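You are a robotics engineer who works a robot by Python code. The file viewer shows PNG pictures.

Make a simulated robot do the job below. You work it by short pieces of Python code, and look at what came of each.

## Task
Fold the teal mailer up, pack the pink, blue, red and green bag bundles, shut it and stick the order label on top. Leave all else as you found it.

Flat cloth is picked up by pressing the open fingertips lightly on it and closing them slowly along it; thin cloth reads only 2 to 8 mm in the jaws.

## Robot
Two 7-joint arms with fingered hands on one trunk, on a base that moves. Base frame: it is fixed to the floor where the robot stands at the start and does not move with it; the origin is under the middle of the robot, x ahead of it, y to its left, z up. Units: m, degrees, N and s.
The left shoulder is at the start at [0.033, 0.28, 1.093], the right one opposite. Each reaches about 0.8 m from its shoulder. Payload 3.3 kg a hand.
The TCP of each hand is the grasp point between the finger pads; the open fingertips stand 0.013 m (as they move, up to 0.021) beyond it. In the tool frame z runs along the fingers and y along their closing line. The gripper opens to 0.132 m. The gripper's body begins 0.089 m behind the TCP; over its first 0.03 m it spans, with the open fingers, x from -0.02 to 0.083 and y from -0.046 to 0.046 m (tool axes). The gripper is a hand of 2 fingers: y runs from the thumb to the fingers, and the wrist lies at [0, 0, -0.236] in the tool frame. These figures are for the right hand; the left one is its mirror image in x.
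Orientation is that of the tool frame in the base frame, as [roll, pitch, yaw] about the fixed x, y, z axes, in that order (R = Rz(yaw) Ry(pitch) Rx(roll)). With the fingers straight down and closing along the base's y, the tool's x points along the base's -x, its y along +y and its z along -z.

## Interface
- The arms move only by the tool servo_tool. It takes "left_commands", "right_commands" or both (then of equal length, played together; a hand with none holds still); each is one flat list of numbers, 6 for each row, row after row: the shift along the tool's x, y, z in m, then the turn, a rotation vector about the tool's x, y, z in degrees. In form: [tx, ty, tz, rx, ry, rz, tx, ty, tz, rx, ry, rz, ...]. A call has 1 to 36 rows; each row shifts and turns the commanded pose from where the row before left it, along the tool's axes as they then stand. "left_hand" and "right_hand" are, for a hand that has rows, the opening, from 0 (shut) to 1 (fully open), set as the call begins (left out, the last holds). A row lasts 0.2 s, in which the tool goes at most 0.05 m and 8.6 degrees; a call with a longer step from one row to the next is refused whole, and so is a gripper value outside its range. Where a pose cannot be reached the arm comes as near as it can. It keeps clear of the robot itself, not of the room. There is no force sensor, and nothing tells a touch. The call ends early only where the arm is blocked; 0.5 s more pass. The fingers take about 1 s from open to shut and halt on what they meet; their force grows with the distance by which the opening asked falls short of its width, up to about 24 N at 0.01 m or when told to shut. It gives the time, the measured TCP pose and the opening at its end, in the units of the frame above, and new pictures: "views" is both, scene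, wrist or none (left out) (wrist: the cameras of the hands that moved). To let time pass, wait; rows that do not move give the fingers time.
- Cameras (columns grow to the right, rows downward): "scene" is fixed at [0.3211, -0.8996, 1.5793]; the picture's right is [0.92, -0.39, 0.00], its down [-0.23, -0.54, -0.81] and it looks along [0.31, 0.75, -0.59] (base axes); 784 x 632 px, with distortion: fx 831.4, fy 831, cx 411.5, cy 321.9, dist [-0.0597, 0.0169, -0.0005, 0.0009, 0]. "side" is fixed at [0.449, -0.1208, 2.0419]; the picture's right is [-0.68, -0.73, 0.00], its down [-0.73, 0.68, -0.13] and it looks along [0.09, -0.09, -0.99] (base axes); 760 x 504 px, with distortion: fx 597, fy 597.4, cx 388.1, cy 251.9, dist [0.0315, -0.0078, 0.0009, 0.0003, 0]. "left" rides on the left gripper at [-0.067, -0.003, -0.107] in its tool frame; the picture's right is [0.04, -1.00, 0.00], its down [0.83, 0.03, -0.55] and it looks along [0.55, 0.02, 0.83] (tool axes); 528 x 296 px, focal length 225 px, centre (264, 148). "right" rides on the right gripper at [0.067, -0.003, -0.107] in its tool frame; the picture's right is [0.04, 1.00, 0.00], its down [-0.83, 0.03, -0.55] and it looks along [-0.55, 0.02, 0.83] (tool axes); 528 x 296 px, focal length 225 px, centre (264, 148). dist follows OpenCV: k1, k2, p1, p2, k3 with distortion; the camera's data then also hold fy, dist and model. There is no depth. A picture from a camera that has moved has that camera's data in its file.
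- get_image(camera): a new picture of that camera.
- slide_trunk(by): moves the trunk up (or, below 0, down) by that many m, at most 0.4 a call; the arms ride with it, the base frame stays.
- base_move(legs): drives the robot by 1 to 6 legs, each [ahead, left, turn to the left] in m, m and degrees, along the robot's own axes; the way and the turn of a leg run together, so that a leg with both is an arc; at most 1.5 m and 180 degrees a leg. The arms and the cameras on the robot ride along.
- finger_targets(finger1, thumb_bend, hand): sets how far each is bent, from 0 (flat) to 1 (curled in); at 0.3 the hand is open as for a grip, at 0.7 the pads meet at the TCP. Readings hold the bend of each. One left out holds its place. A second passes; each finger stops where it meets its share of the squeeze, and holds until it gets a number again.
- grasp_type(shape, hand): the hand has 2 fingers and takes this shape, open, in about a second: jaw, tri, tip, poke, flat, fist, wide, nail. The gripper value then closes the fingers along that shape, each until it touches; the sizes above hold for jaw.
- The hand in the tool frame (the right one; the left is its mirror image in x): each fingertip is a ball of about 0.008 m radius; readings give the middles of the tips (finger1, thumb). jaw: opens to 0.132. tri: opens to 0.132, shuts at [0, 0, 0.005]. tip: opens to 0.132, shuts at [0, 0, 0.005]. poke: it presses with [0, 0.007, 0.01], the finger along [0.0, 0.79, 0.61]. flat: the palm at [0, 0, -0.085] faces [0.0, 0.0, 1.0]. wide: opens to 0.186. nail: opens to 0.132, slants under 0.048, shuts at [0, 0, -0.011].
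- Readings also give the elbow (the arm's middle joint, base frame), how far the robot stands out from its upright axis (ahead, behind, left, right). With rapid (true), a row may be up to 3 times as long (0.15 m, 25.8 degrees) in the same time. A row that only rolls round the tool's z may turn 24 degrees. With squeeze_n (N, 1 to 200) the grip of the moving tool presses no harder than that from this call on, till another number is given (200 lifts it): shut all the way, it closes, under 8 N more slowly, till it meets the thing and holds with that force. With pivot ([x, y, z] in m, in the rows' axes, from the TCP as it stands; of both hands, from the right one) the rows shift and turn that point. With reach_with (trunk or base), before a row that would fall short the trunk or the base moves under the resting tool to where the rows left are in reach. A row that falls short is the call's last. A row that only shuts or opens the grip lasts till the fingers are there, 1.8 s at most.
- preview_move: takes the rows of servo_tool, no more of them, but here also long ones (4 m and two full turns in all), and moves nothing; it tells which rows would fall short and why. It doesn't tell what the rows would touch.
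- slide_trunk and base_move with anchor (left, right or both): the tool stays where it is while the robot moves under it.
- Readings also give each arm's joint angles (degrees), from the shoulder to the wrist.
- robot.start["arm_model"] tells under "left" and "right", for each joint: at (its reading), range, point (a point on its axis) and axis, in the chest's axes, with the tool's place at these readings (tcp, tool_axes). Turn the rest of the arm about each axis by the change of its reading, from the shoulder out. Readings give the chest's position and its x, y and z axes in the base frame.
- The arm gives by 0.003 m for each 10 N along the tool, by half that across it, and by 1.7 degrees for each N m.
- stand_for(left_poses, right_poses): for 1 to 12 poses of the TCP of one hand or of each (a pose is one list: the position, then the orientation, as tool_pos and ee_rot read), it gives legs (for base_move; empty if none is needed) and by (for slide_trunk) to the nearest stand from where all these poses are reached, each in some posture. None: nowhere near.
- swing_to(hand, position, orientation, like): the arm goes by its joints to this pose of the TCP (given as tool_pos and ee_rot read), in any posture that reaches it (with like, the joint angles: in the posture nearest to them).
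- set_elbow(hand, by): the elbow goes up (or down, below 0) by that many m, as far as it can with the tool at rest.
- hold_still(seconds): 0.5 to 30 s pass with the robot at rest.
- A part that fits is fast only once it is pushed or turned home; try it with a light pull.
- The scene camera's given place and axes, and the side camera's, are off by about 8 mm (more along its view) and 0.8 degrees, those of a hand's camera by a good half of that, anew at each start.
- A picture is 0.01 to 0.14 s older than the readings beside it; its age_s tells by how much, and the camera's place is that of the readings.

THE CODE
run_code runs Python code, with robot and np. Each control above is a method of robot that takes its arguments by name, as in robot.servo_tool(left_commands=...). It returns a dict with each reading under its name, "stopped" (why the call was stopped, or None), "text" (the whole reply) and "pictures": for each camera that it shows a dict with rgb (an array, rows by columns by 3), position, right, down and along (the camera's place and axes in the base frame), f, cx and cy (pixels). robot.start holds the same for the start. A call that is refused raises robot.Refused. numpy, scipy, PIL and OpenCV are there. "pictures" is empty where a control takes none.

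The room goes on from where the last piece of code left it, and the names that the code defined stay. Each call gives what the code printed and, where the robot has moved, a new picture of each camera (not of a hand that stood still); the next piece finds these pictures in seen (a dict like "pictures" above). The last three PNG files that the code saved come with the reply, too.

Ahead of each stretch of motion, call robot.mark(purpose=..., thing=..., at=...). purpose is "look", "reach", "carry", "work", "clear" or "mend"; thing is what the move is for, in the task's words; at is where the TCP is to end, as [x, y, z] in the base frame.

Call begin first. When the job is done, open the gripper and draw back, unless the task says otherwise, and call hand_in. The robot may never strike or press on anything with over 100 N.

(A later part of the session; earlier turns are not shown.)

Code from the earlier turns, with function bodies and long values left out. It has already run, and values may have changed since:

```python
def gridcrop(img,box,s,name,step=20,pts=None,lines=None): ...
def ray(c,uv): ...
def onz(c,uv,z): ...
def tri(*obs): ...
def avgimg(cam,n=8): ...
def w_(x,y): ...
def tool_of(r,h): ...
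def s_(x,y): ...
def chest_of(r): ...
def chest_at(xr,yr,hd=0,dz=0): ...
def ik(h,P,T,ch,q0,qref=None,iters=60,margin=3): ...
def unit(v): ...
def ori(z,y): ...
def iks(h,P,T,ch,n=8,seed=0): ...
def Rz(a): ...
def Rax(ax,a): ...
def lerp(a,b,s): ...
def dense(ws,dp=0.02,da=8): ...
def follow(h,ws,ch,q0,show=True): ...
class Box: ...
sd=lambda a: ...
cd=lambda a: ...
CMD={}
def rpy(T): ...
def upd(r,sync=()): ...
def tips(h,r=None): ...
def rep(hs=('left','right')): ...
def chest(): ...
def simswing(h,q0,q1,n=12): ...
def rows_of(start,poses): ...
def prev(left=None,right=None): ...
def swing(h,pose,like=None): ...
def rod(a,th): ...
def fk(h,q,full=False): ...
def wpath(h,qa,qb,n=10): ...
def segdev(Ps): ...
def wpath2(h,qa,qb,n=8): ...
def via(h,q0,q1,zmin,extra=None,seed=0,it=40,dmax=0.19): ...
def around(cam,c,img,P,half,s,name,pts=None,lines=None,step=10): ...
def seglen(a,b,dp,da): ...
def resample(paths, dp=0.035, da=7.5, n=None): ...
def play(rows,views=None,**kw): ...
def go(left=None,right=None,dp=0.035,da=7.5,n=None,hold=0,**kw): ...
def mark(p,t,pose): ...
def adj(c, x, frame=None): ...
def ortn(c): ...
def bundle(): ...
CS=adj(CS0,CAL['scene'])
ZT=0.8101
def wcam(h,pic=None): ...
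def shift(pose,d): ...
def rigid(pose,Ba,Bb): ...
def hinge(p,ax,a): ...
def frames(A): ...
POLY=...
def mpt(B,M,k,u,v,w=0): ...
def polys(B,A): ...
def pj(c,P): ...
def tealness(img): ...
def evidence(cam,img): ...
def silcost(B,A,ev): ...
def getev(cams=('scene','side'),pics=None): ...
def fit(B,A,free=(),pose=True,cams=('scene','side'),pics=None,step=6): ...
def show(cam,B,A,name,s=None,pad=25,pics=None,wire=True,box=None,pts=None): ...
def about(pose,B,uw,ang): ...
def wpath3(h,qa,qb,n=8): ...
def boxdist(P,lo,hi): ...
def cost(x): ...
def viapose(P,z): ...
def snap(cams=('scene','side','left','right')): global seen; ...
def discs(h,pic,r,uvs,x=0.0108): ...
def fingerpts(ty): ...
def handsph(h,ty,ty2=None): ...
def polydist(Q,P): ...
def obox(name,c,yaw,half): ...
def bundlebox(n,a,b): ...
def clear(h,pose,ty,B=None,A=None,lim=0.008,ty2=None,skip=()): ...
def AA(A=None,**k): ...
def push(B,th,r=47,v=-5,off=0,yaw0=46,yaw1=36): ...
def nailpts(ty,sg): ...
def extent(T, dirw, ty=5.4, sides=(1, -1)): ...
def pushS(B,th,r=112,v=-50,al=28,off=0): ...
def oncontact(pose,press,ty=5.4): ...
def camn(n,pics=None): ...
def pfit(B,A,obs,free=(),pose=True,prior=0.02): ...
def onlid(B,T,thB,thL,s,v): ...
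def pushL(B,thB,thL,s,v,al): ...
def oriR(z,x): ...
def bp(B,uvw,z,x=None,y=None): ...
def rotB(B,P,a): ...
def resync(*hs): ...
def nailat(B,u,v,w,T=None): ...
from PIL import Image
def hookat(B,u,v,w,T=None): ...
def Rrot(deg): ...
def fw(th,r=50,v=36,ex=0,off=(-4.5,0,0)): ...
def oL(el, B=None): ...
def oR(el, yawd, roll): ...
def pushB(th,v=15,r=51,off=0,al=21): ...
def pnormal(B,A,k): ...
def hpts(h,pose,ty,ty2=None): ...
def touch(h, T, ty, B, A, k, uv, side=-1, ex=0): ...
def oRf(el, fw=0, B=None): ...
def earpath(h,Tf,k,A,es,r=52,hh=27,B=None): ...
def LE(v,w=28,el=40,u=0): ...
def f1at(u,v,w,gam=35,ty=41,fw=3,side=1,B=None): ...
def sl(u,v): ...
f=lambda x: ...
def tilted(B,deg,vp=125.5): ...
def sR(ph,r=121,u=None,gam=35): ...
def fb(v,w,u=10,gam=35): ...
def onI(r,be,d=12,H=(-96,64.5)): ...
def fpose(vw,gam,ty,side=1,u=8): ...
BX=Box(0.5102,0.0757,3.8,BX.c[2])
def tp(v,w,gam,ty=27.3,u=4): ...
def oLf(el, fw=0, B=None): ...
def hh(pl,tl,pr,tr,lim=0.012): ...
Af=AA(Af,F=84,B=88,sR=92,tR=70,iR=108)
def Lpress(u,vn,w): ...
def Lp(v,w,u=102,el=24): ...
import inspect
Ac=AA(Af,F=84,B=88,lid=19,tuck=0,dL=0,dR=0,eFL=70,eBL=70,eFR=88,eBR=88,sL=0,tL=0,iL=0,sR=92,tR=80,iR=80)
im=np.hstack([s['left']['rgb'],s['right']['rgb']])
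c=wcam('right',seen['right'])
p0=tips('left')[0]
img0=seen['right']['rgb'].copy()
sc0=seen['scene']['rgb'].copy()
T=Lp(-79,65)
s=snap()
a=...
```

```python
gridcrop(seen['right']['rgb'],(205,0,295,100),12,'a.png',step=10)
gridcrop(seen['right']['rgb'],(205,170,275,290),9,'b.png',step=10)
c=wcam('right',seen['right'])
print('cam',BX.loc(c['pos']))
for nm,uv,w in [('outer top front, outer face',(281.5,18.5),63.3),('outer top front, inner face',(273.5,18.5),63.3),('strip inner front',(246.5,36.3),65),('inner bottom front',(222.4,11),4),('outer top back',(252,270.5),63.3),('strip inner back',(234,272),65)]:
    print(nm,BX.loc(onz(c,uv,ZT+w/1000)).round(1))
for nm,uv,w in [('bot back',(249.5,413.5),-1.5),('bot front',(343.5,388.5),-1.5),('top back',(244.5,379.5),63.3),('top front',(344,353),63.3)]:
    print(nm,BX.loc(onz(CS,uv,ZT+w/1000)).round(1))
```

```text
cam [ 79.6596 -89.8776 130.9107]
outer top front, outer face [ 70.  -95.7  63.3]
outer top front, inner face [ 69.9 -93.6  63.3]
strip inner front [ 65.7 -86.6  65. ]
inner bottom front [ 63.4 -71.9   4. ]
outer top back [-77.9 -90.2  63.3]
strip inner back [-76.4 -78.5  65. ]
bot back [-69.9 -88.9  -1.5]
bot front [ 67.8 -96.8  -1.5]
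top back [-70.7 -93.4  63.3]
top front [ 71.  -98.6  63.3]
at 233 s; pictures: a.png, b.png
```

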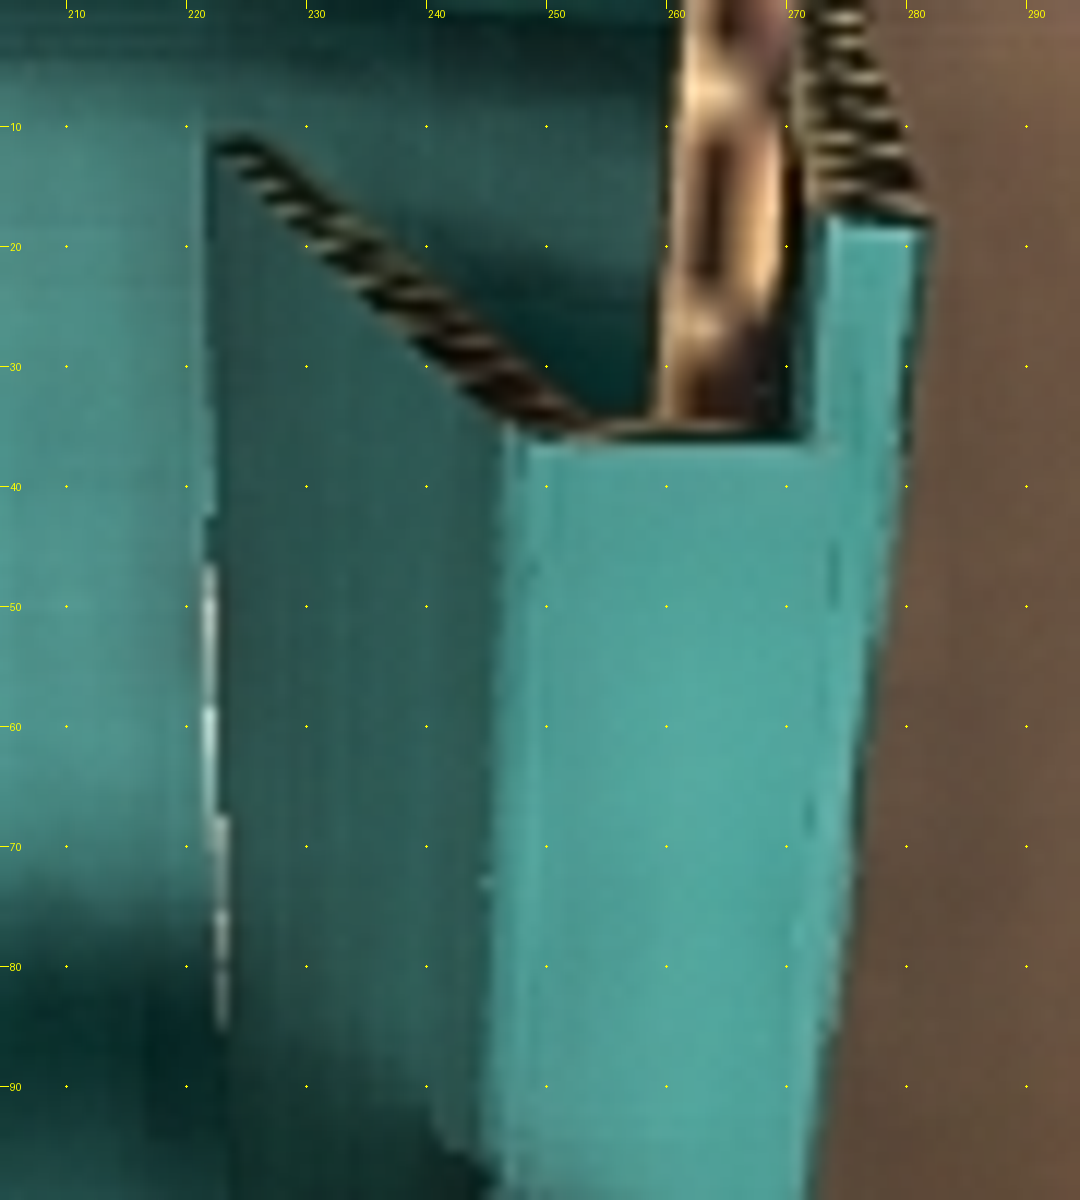

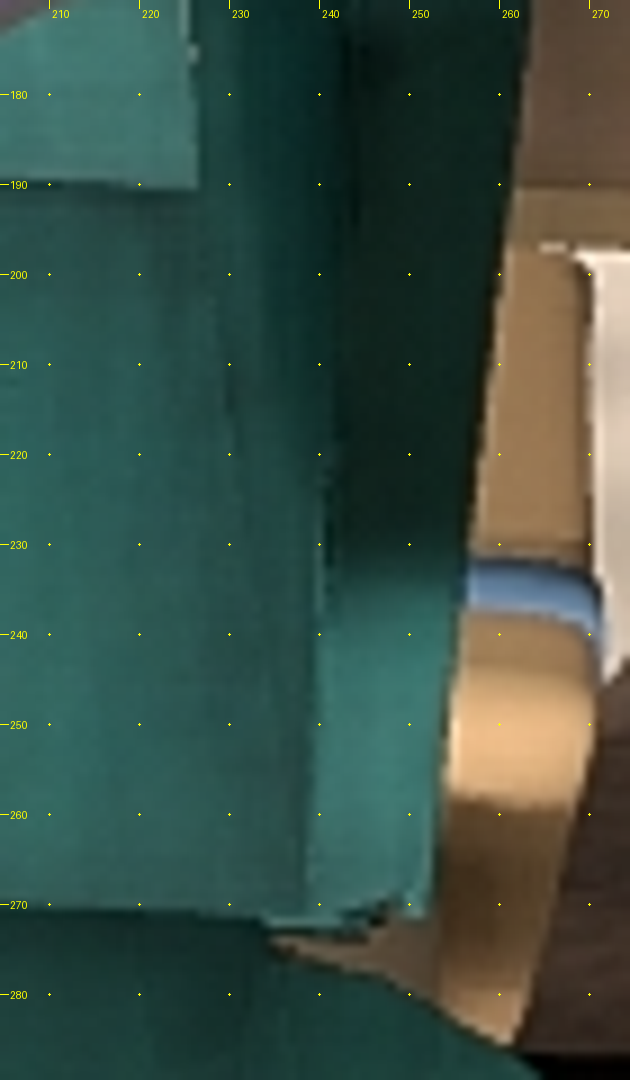

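```python
T=shift(CMD['right'],[0,-0.002,0]) if False else (CMD['right'][0]+np.array([0,-0.002,0]),CMD['right'][1])
mark('work','teal mailer: press the right inner wall out against the ears',T)
img0=seen['right']['rgb'].copy();sc0=seen['scene']['rgb'].copy()
r=go(right=[T],n=4,hold=5,right_hand=0,squeeze_n=15)
print(r['text'])
rep();print('L tip',BX.loc(tips('left')[0]),'R tips',[BX.loc(p).round(1) for p in tips('right')])
s=snap()
a=Image.fromarray(np.hstack([img0[0:160,200:300],s['right']['rgb'][0:160,200:300]])).resize((1400,1120),Image.BICUBIC);a.save('a.png')
a=Image.fromarray(np.vstack([sc0[335:395,230:360],s['scene']['rgb'][335:395,230:360]])).resize((1300,1200),Image.BICUBIC);a.save('b.png')
```

```text
clock: 236.2
left_tool_pos: [0.6174, 0.0027, 0.8844]
left_ee_rot: [176.0, -66.7, -82.5]
left_finger_gap: 0.103
left_shape: wide
left_bend: [0.39, 0.39]
left_fingertips: [[0.0, 0.0603, 0.0047], [0.0001, -0.0597, 0.004]]
left_joint angles: [86.2, 24.3, -95.4, 72.8, -21.0, 32.8, -20.0]
left_elbow: [0.4128, 0.393, 1.0538]
right_tool_pos: [0.5202, -0.0197, 0.8369]
right_ee_rot: [-180.0, 4.9, 3.6]
right_finger_gap: 0.0112
right_shape: jaw
right_bend: [0.73, 0.62]
right_fingertips: [[0.0006, 0.0019, 0.0043], [-0.0001, -0.019, 0.0018]]
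right_joint angles: [114.5, -10.8, -116.1, 67.3, -71.2, 34.9, -105.5]
right_elbow: [0.4067, -0.184, 1.1823]
right joints allow a turn about the tool's z of: [280.0, -80.0]
trunk travel left (down, up): [-0.376, 0.385]
robot x, y, heading: [0.1025, 0.0175, -0.3]
stands out: [0.584, 0.302, 0.442, 0.34]
chest position: [0.125, 0.0211, 1.0935]
chest axes: [[0.9977, 0.0025, -0.0673], [-0.0025, 1.0, -0.0007], [0.0673, 0.0009, 0.9977]]
left [0.6174 0.0027 0.8844]  dev mm [ 0.2 -0.9  9.3] deg [-0.9  1.5  0. ] gap 0.103 q [86.2, 24.3, -95.4, 72.8, -21.0, 32.8, -20.0] tips [[0.0, 0.0603, 0.0047], [0.0001, -0.0597, 0.004]]
right [ 0.5202 -0.0197  0.8369]  dev mm [ 0.2  1.9 -2.8] deg [ 0.9 -0.  -0.2] gap 0.0112 q [114.5, -10.8, -116.1, 67.3, -71.2, 34.9, -105.5] tips [[0.0006, 0.0019, 0.0043], [-0.0001, -0.019, 0.0018]]
L tip [ 41.8    -84.289   74.1093] R tips [array([  3.9, -97.8,  22.5]), array([  3.5, -76.9,  25. ])]
at 236 s; pictures: scene, right, side, a.png, b.png
```

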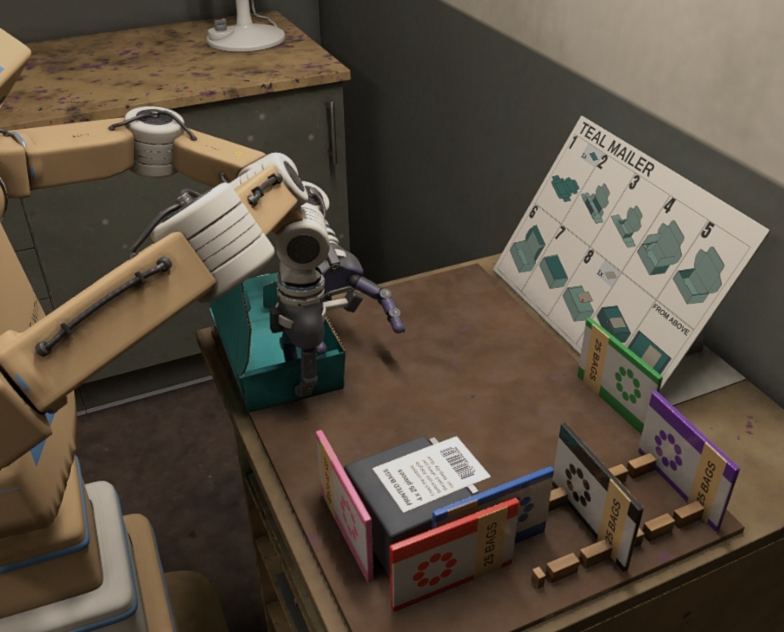

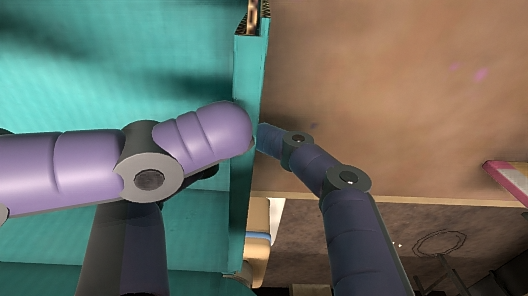

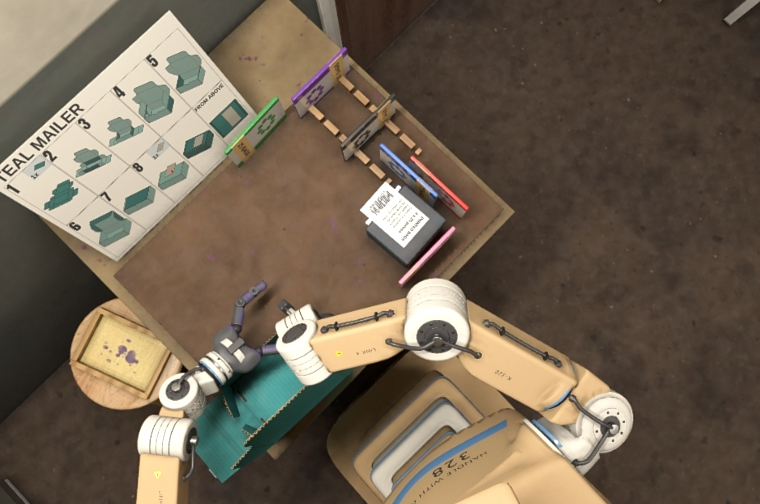

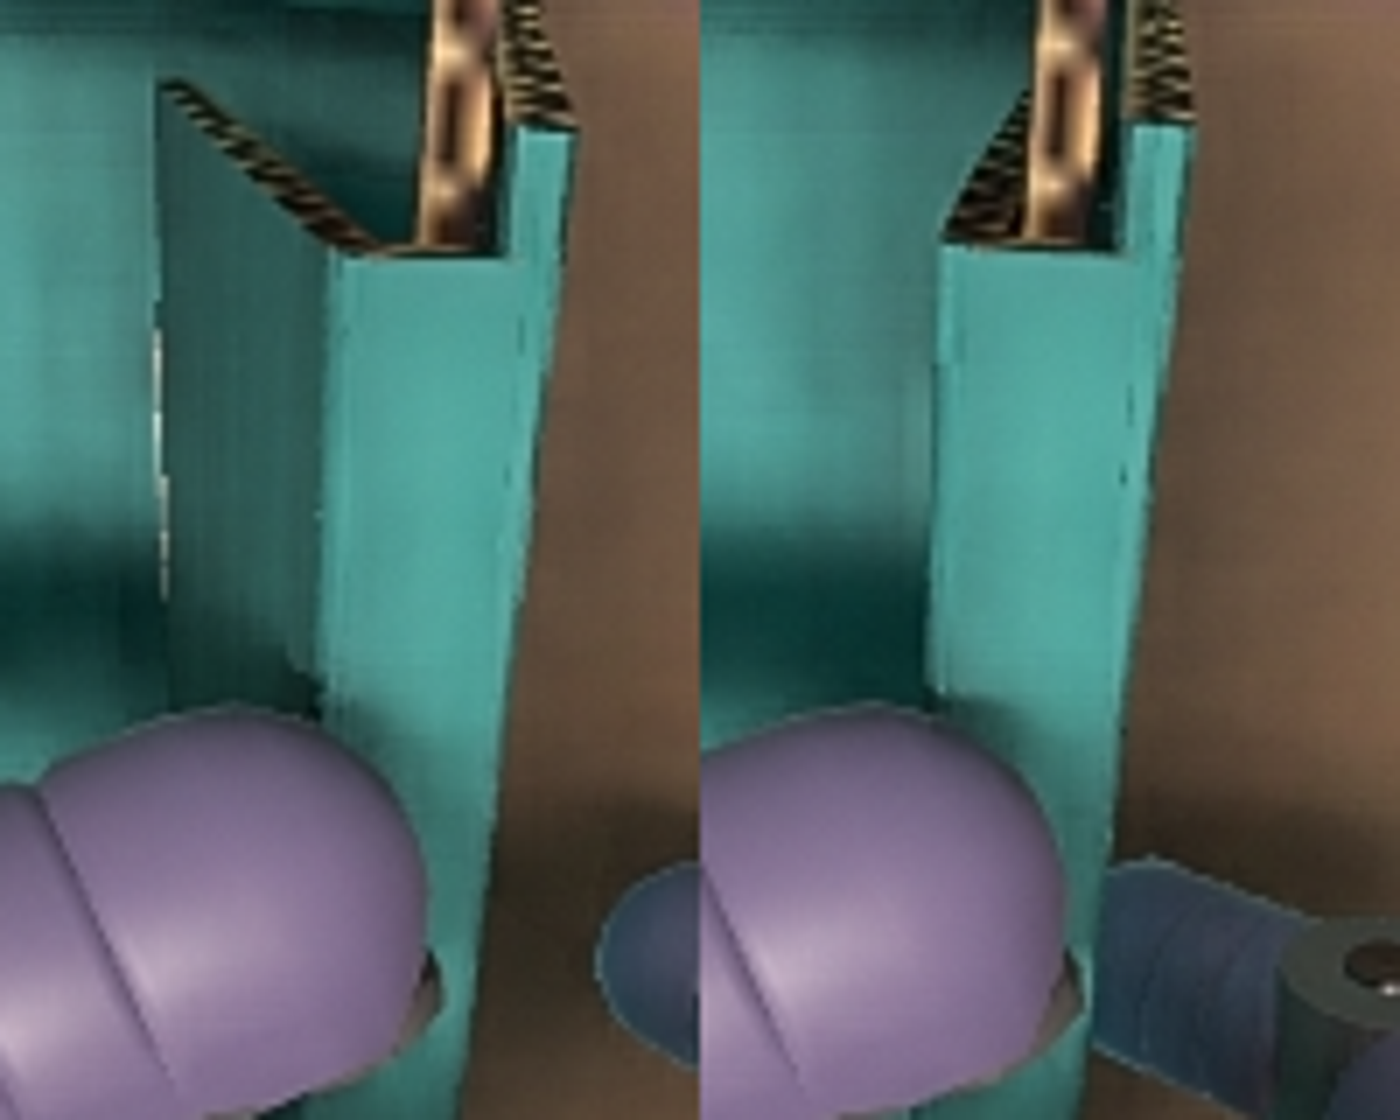

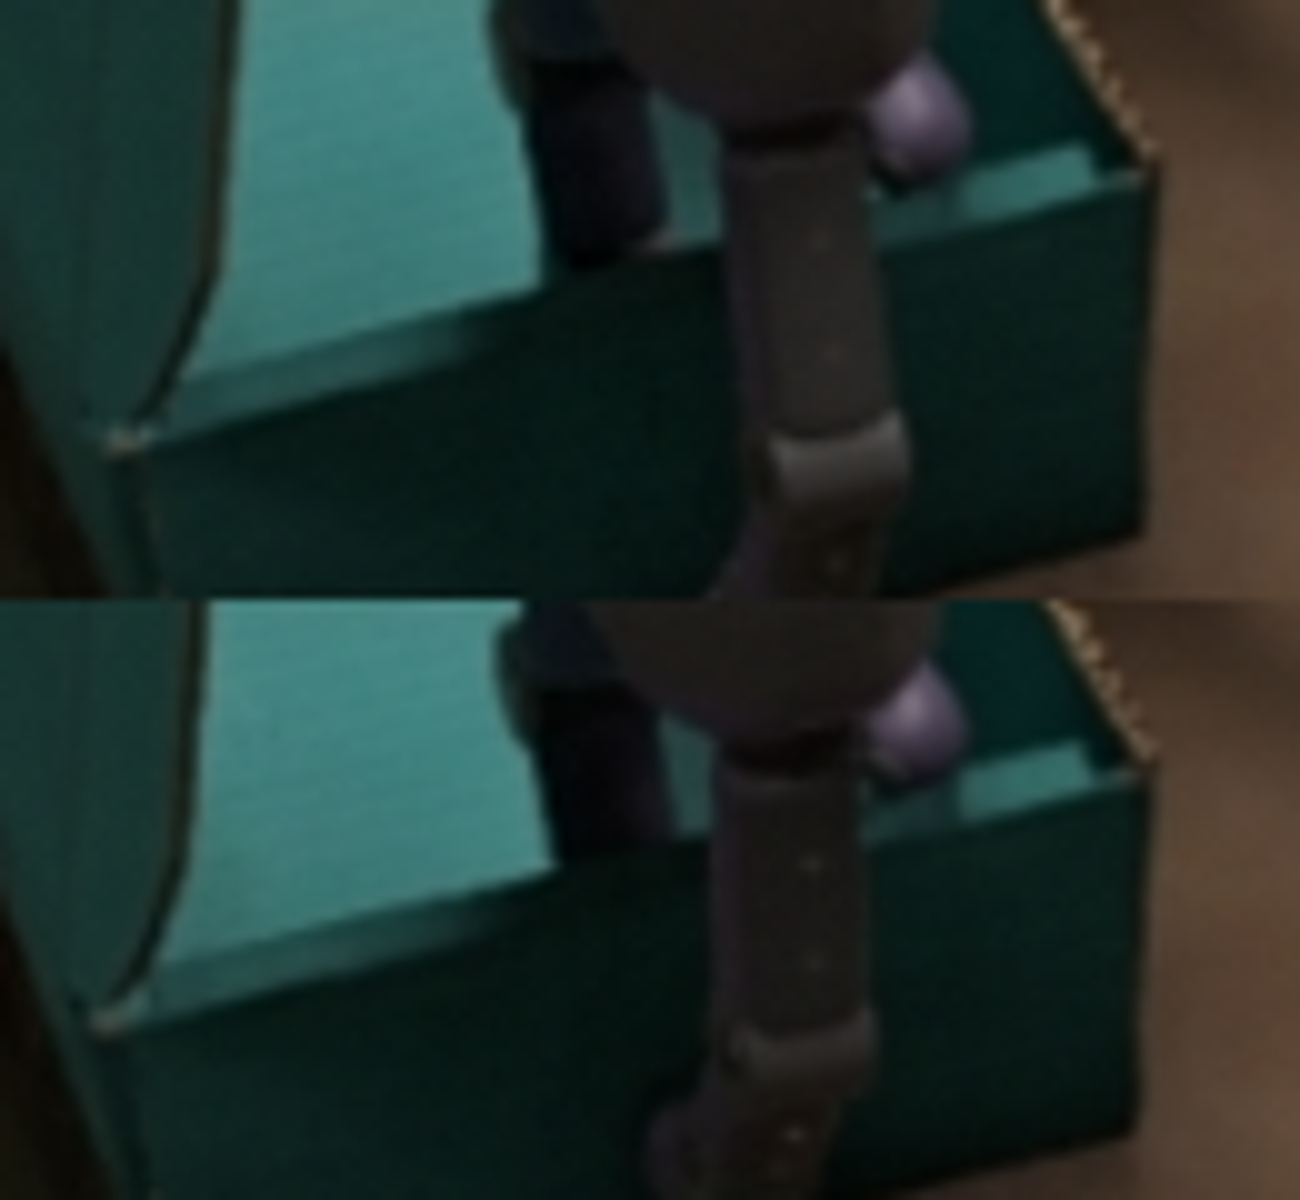

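```python
img0=seen['right']['rgb'].copy();sc0=seen['scene']['rgb'].copy()
mark('work','teal mailer: check that the right tabs hold',CMD['right'])
r=go(right=[CMD['right']],n=2,hold=1,right_hand=0.2,squeeze_n=15)
rep();print('L tip',BX.loc(tips('left')[0]),'R tips',[BX.loc(p).round(1) for p in tips('right')])
s=snap()
a=Image.fromarray(np.hstack([img0[0:160,200:300],s['right']['rgb'][0:160,200:300]])).resize((1400,1120),Image.BICUBIC);a.save('a.png')
a=Image.fromarray(np.vstack([sc0[335:395,230:360],s['scene']['rgb'][335:395,230:360]])).resize((1300,1200),Image.BICUBIC);a.save('b.png')
```

```text
left [0.6169 0.0026 0.8844]  dev mm [-0.3 -1.   9.3] deg [-0.9  1.6 -0.1] gap 0.1032 q [86.1, 24.3, -95.4, 72.9, -20.9, 32.7, -20.0] tips [[0.0, 0.0603, 0.0047], [0.0001, -0.0597, 0.004]]
right [ 0.5209 -0.0193  0.8387]  dev mm [ 0.9  2.3 -1. ] deg [ 0.9 -0.  -0.2] gap 0.0262 q [114.6, -10.8, -116.2, 67.2, -71.2, 35.1, -105.7] tips [[-0.0002, 0.021, 0.0053], [0.0004, -0.0223, 0.0047]]
L tip [ 41.2875 -84.259   74.151 ] R tips [array([   3.7, -116.5,   23.3]), array([  4.5, -73.2,  23.9])]
at 238 s; pictures: scene, right, side, a.png, b.png
```

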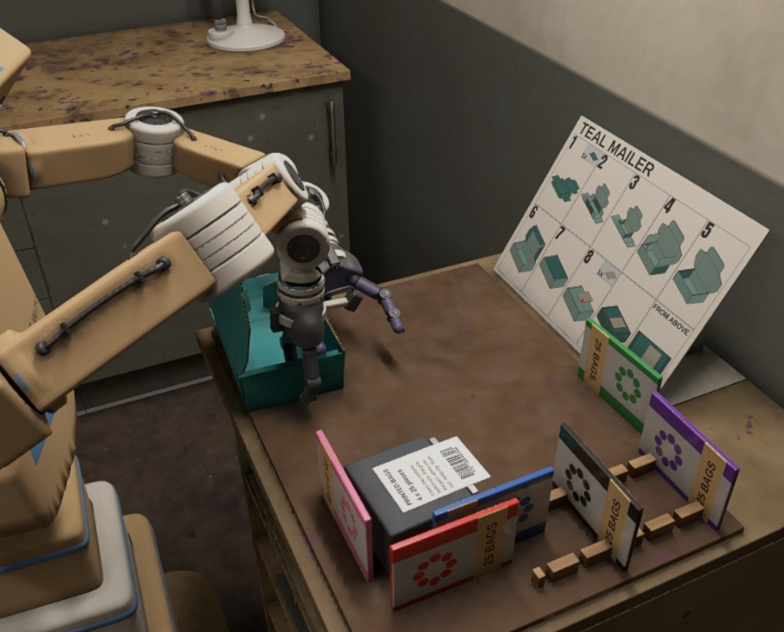

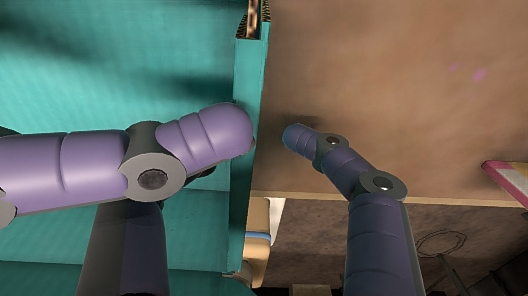

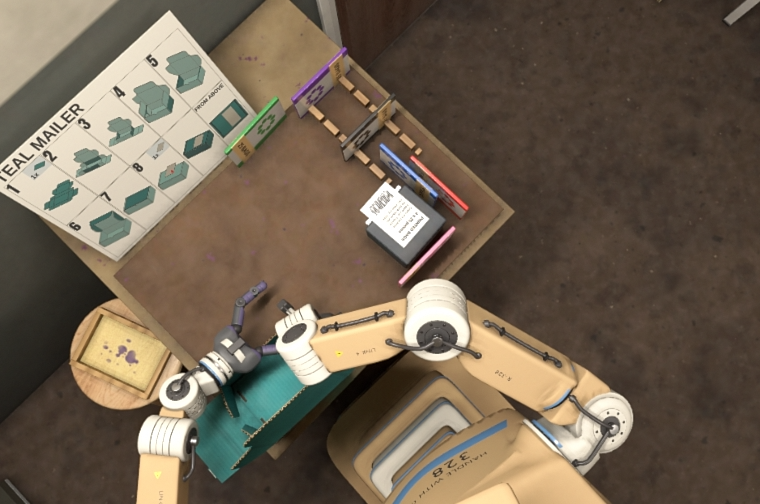

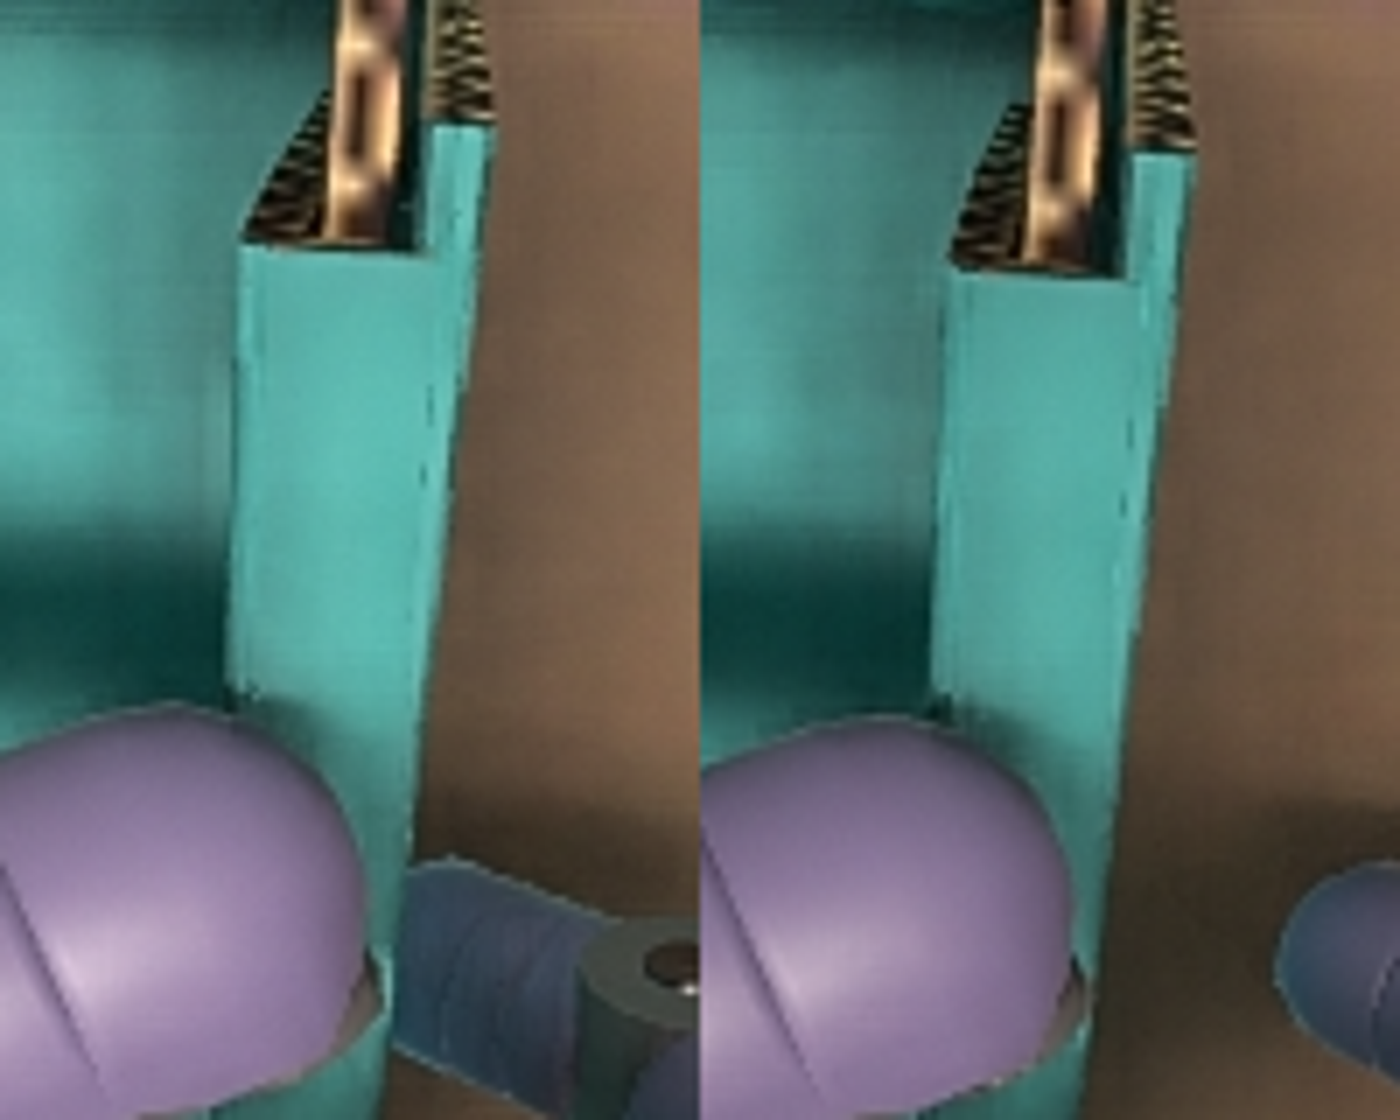

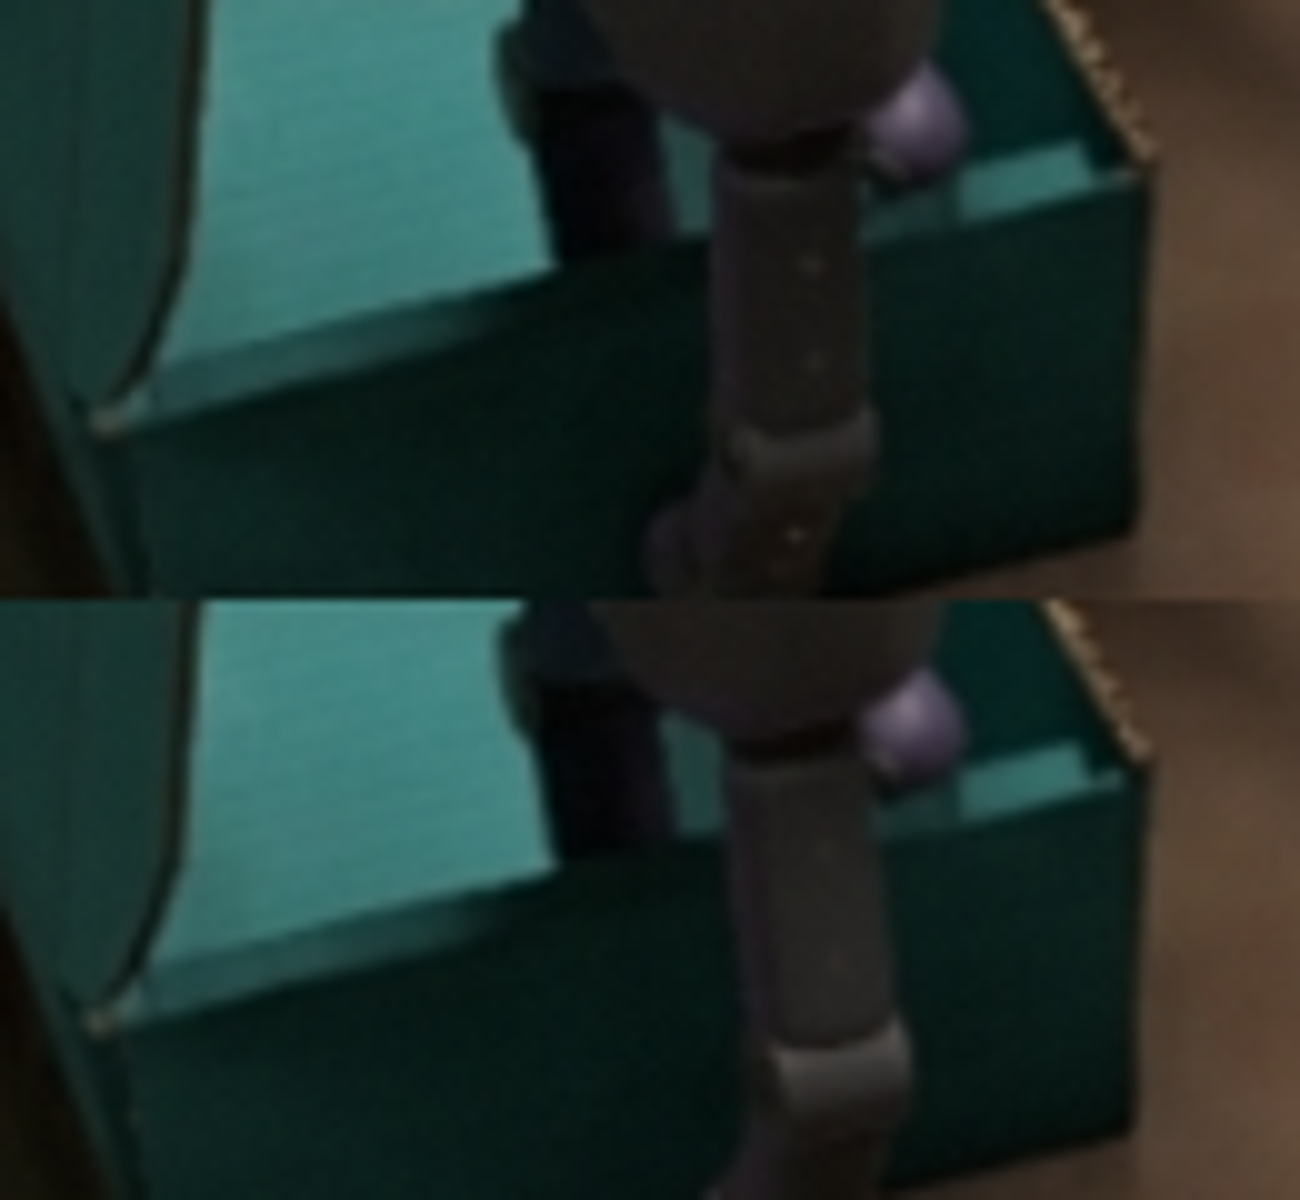

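```python
img0=seen['right']['rgb'].copy();sc0=seen['scene']['rgb'].copy()
T1=Lp(-78,82);T=Lp(-50,104)
mark('clear','teal mailer: right wall',T)
r=go(left=[T1,T],dp=0.02)
rep();print('L tip',BX.loc(tips('left')[0]),'R tips',[BX.loc(p).round(1) for p in tips('right')])
s=snap()
a=Image.fromarray(np.hstack([img0[0:200,190:300],s['right']['rgb'][0:200,190:300]])).resize((1320,1200),Image.BICUBIC);a.save('a.png')
a=Image.fromarray(np.vstack([sc0[335:395,230:360],s['scene']['rgb'][335:395,230:360]])).resize((1300,1200),Image.BICUBIC);a.save('b.png')
```

```text
left [0.6138 0.0317 0.9147]  dev mm [-1.5 -0.9  0.6] deg [ 0.2 -0.   0.2] gap 0.1001 q [90.2, 30.3, -94.2, 79.4, -24.0, 32.3, -19.3] tips [[0.0007, 0.0585, 0.0043], [0.0001, -0.0597, 0.004]]
right [ 0.5212 -0.0191  0.8388]  dev mm [ 1.2  2.5 -0.9] deg [ 0.9 -0.  -0.2] gap 0.026 q [114.7, -10.7, -116.0, 67.5, -71.3, 34.9, -105.5] tips [[-0.0002, 0.021, 0.0053], [0.0004, -0.0223, 0.0047]]
L tip [ 41.9714 -55.1735 103.434 ] R tips [array([   4. , -116.3,   23.4]), array([  4.8, -73. ,  24. ])]
at 239 s; pictures: scene, left, side, a.png, b.png
```

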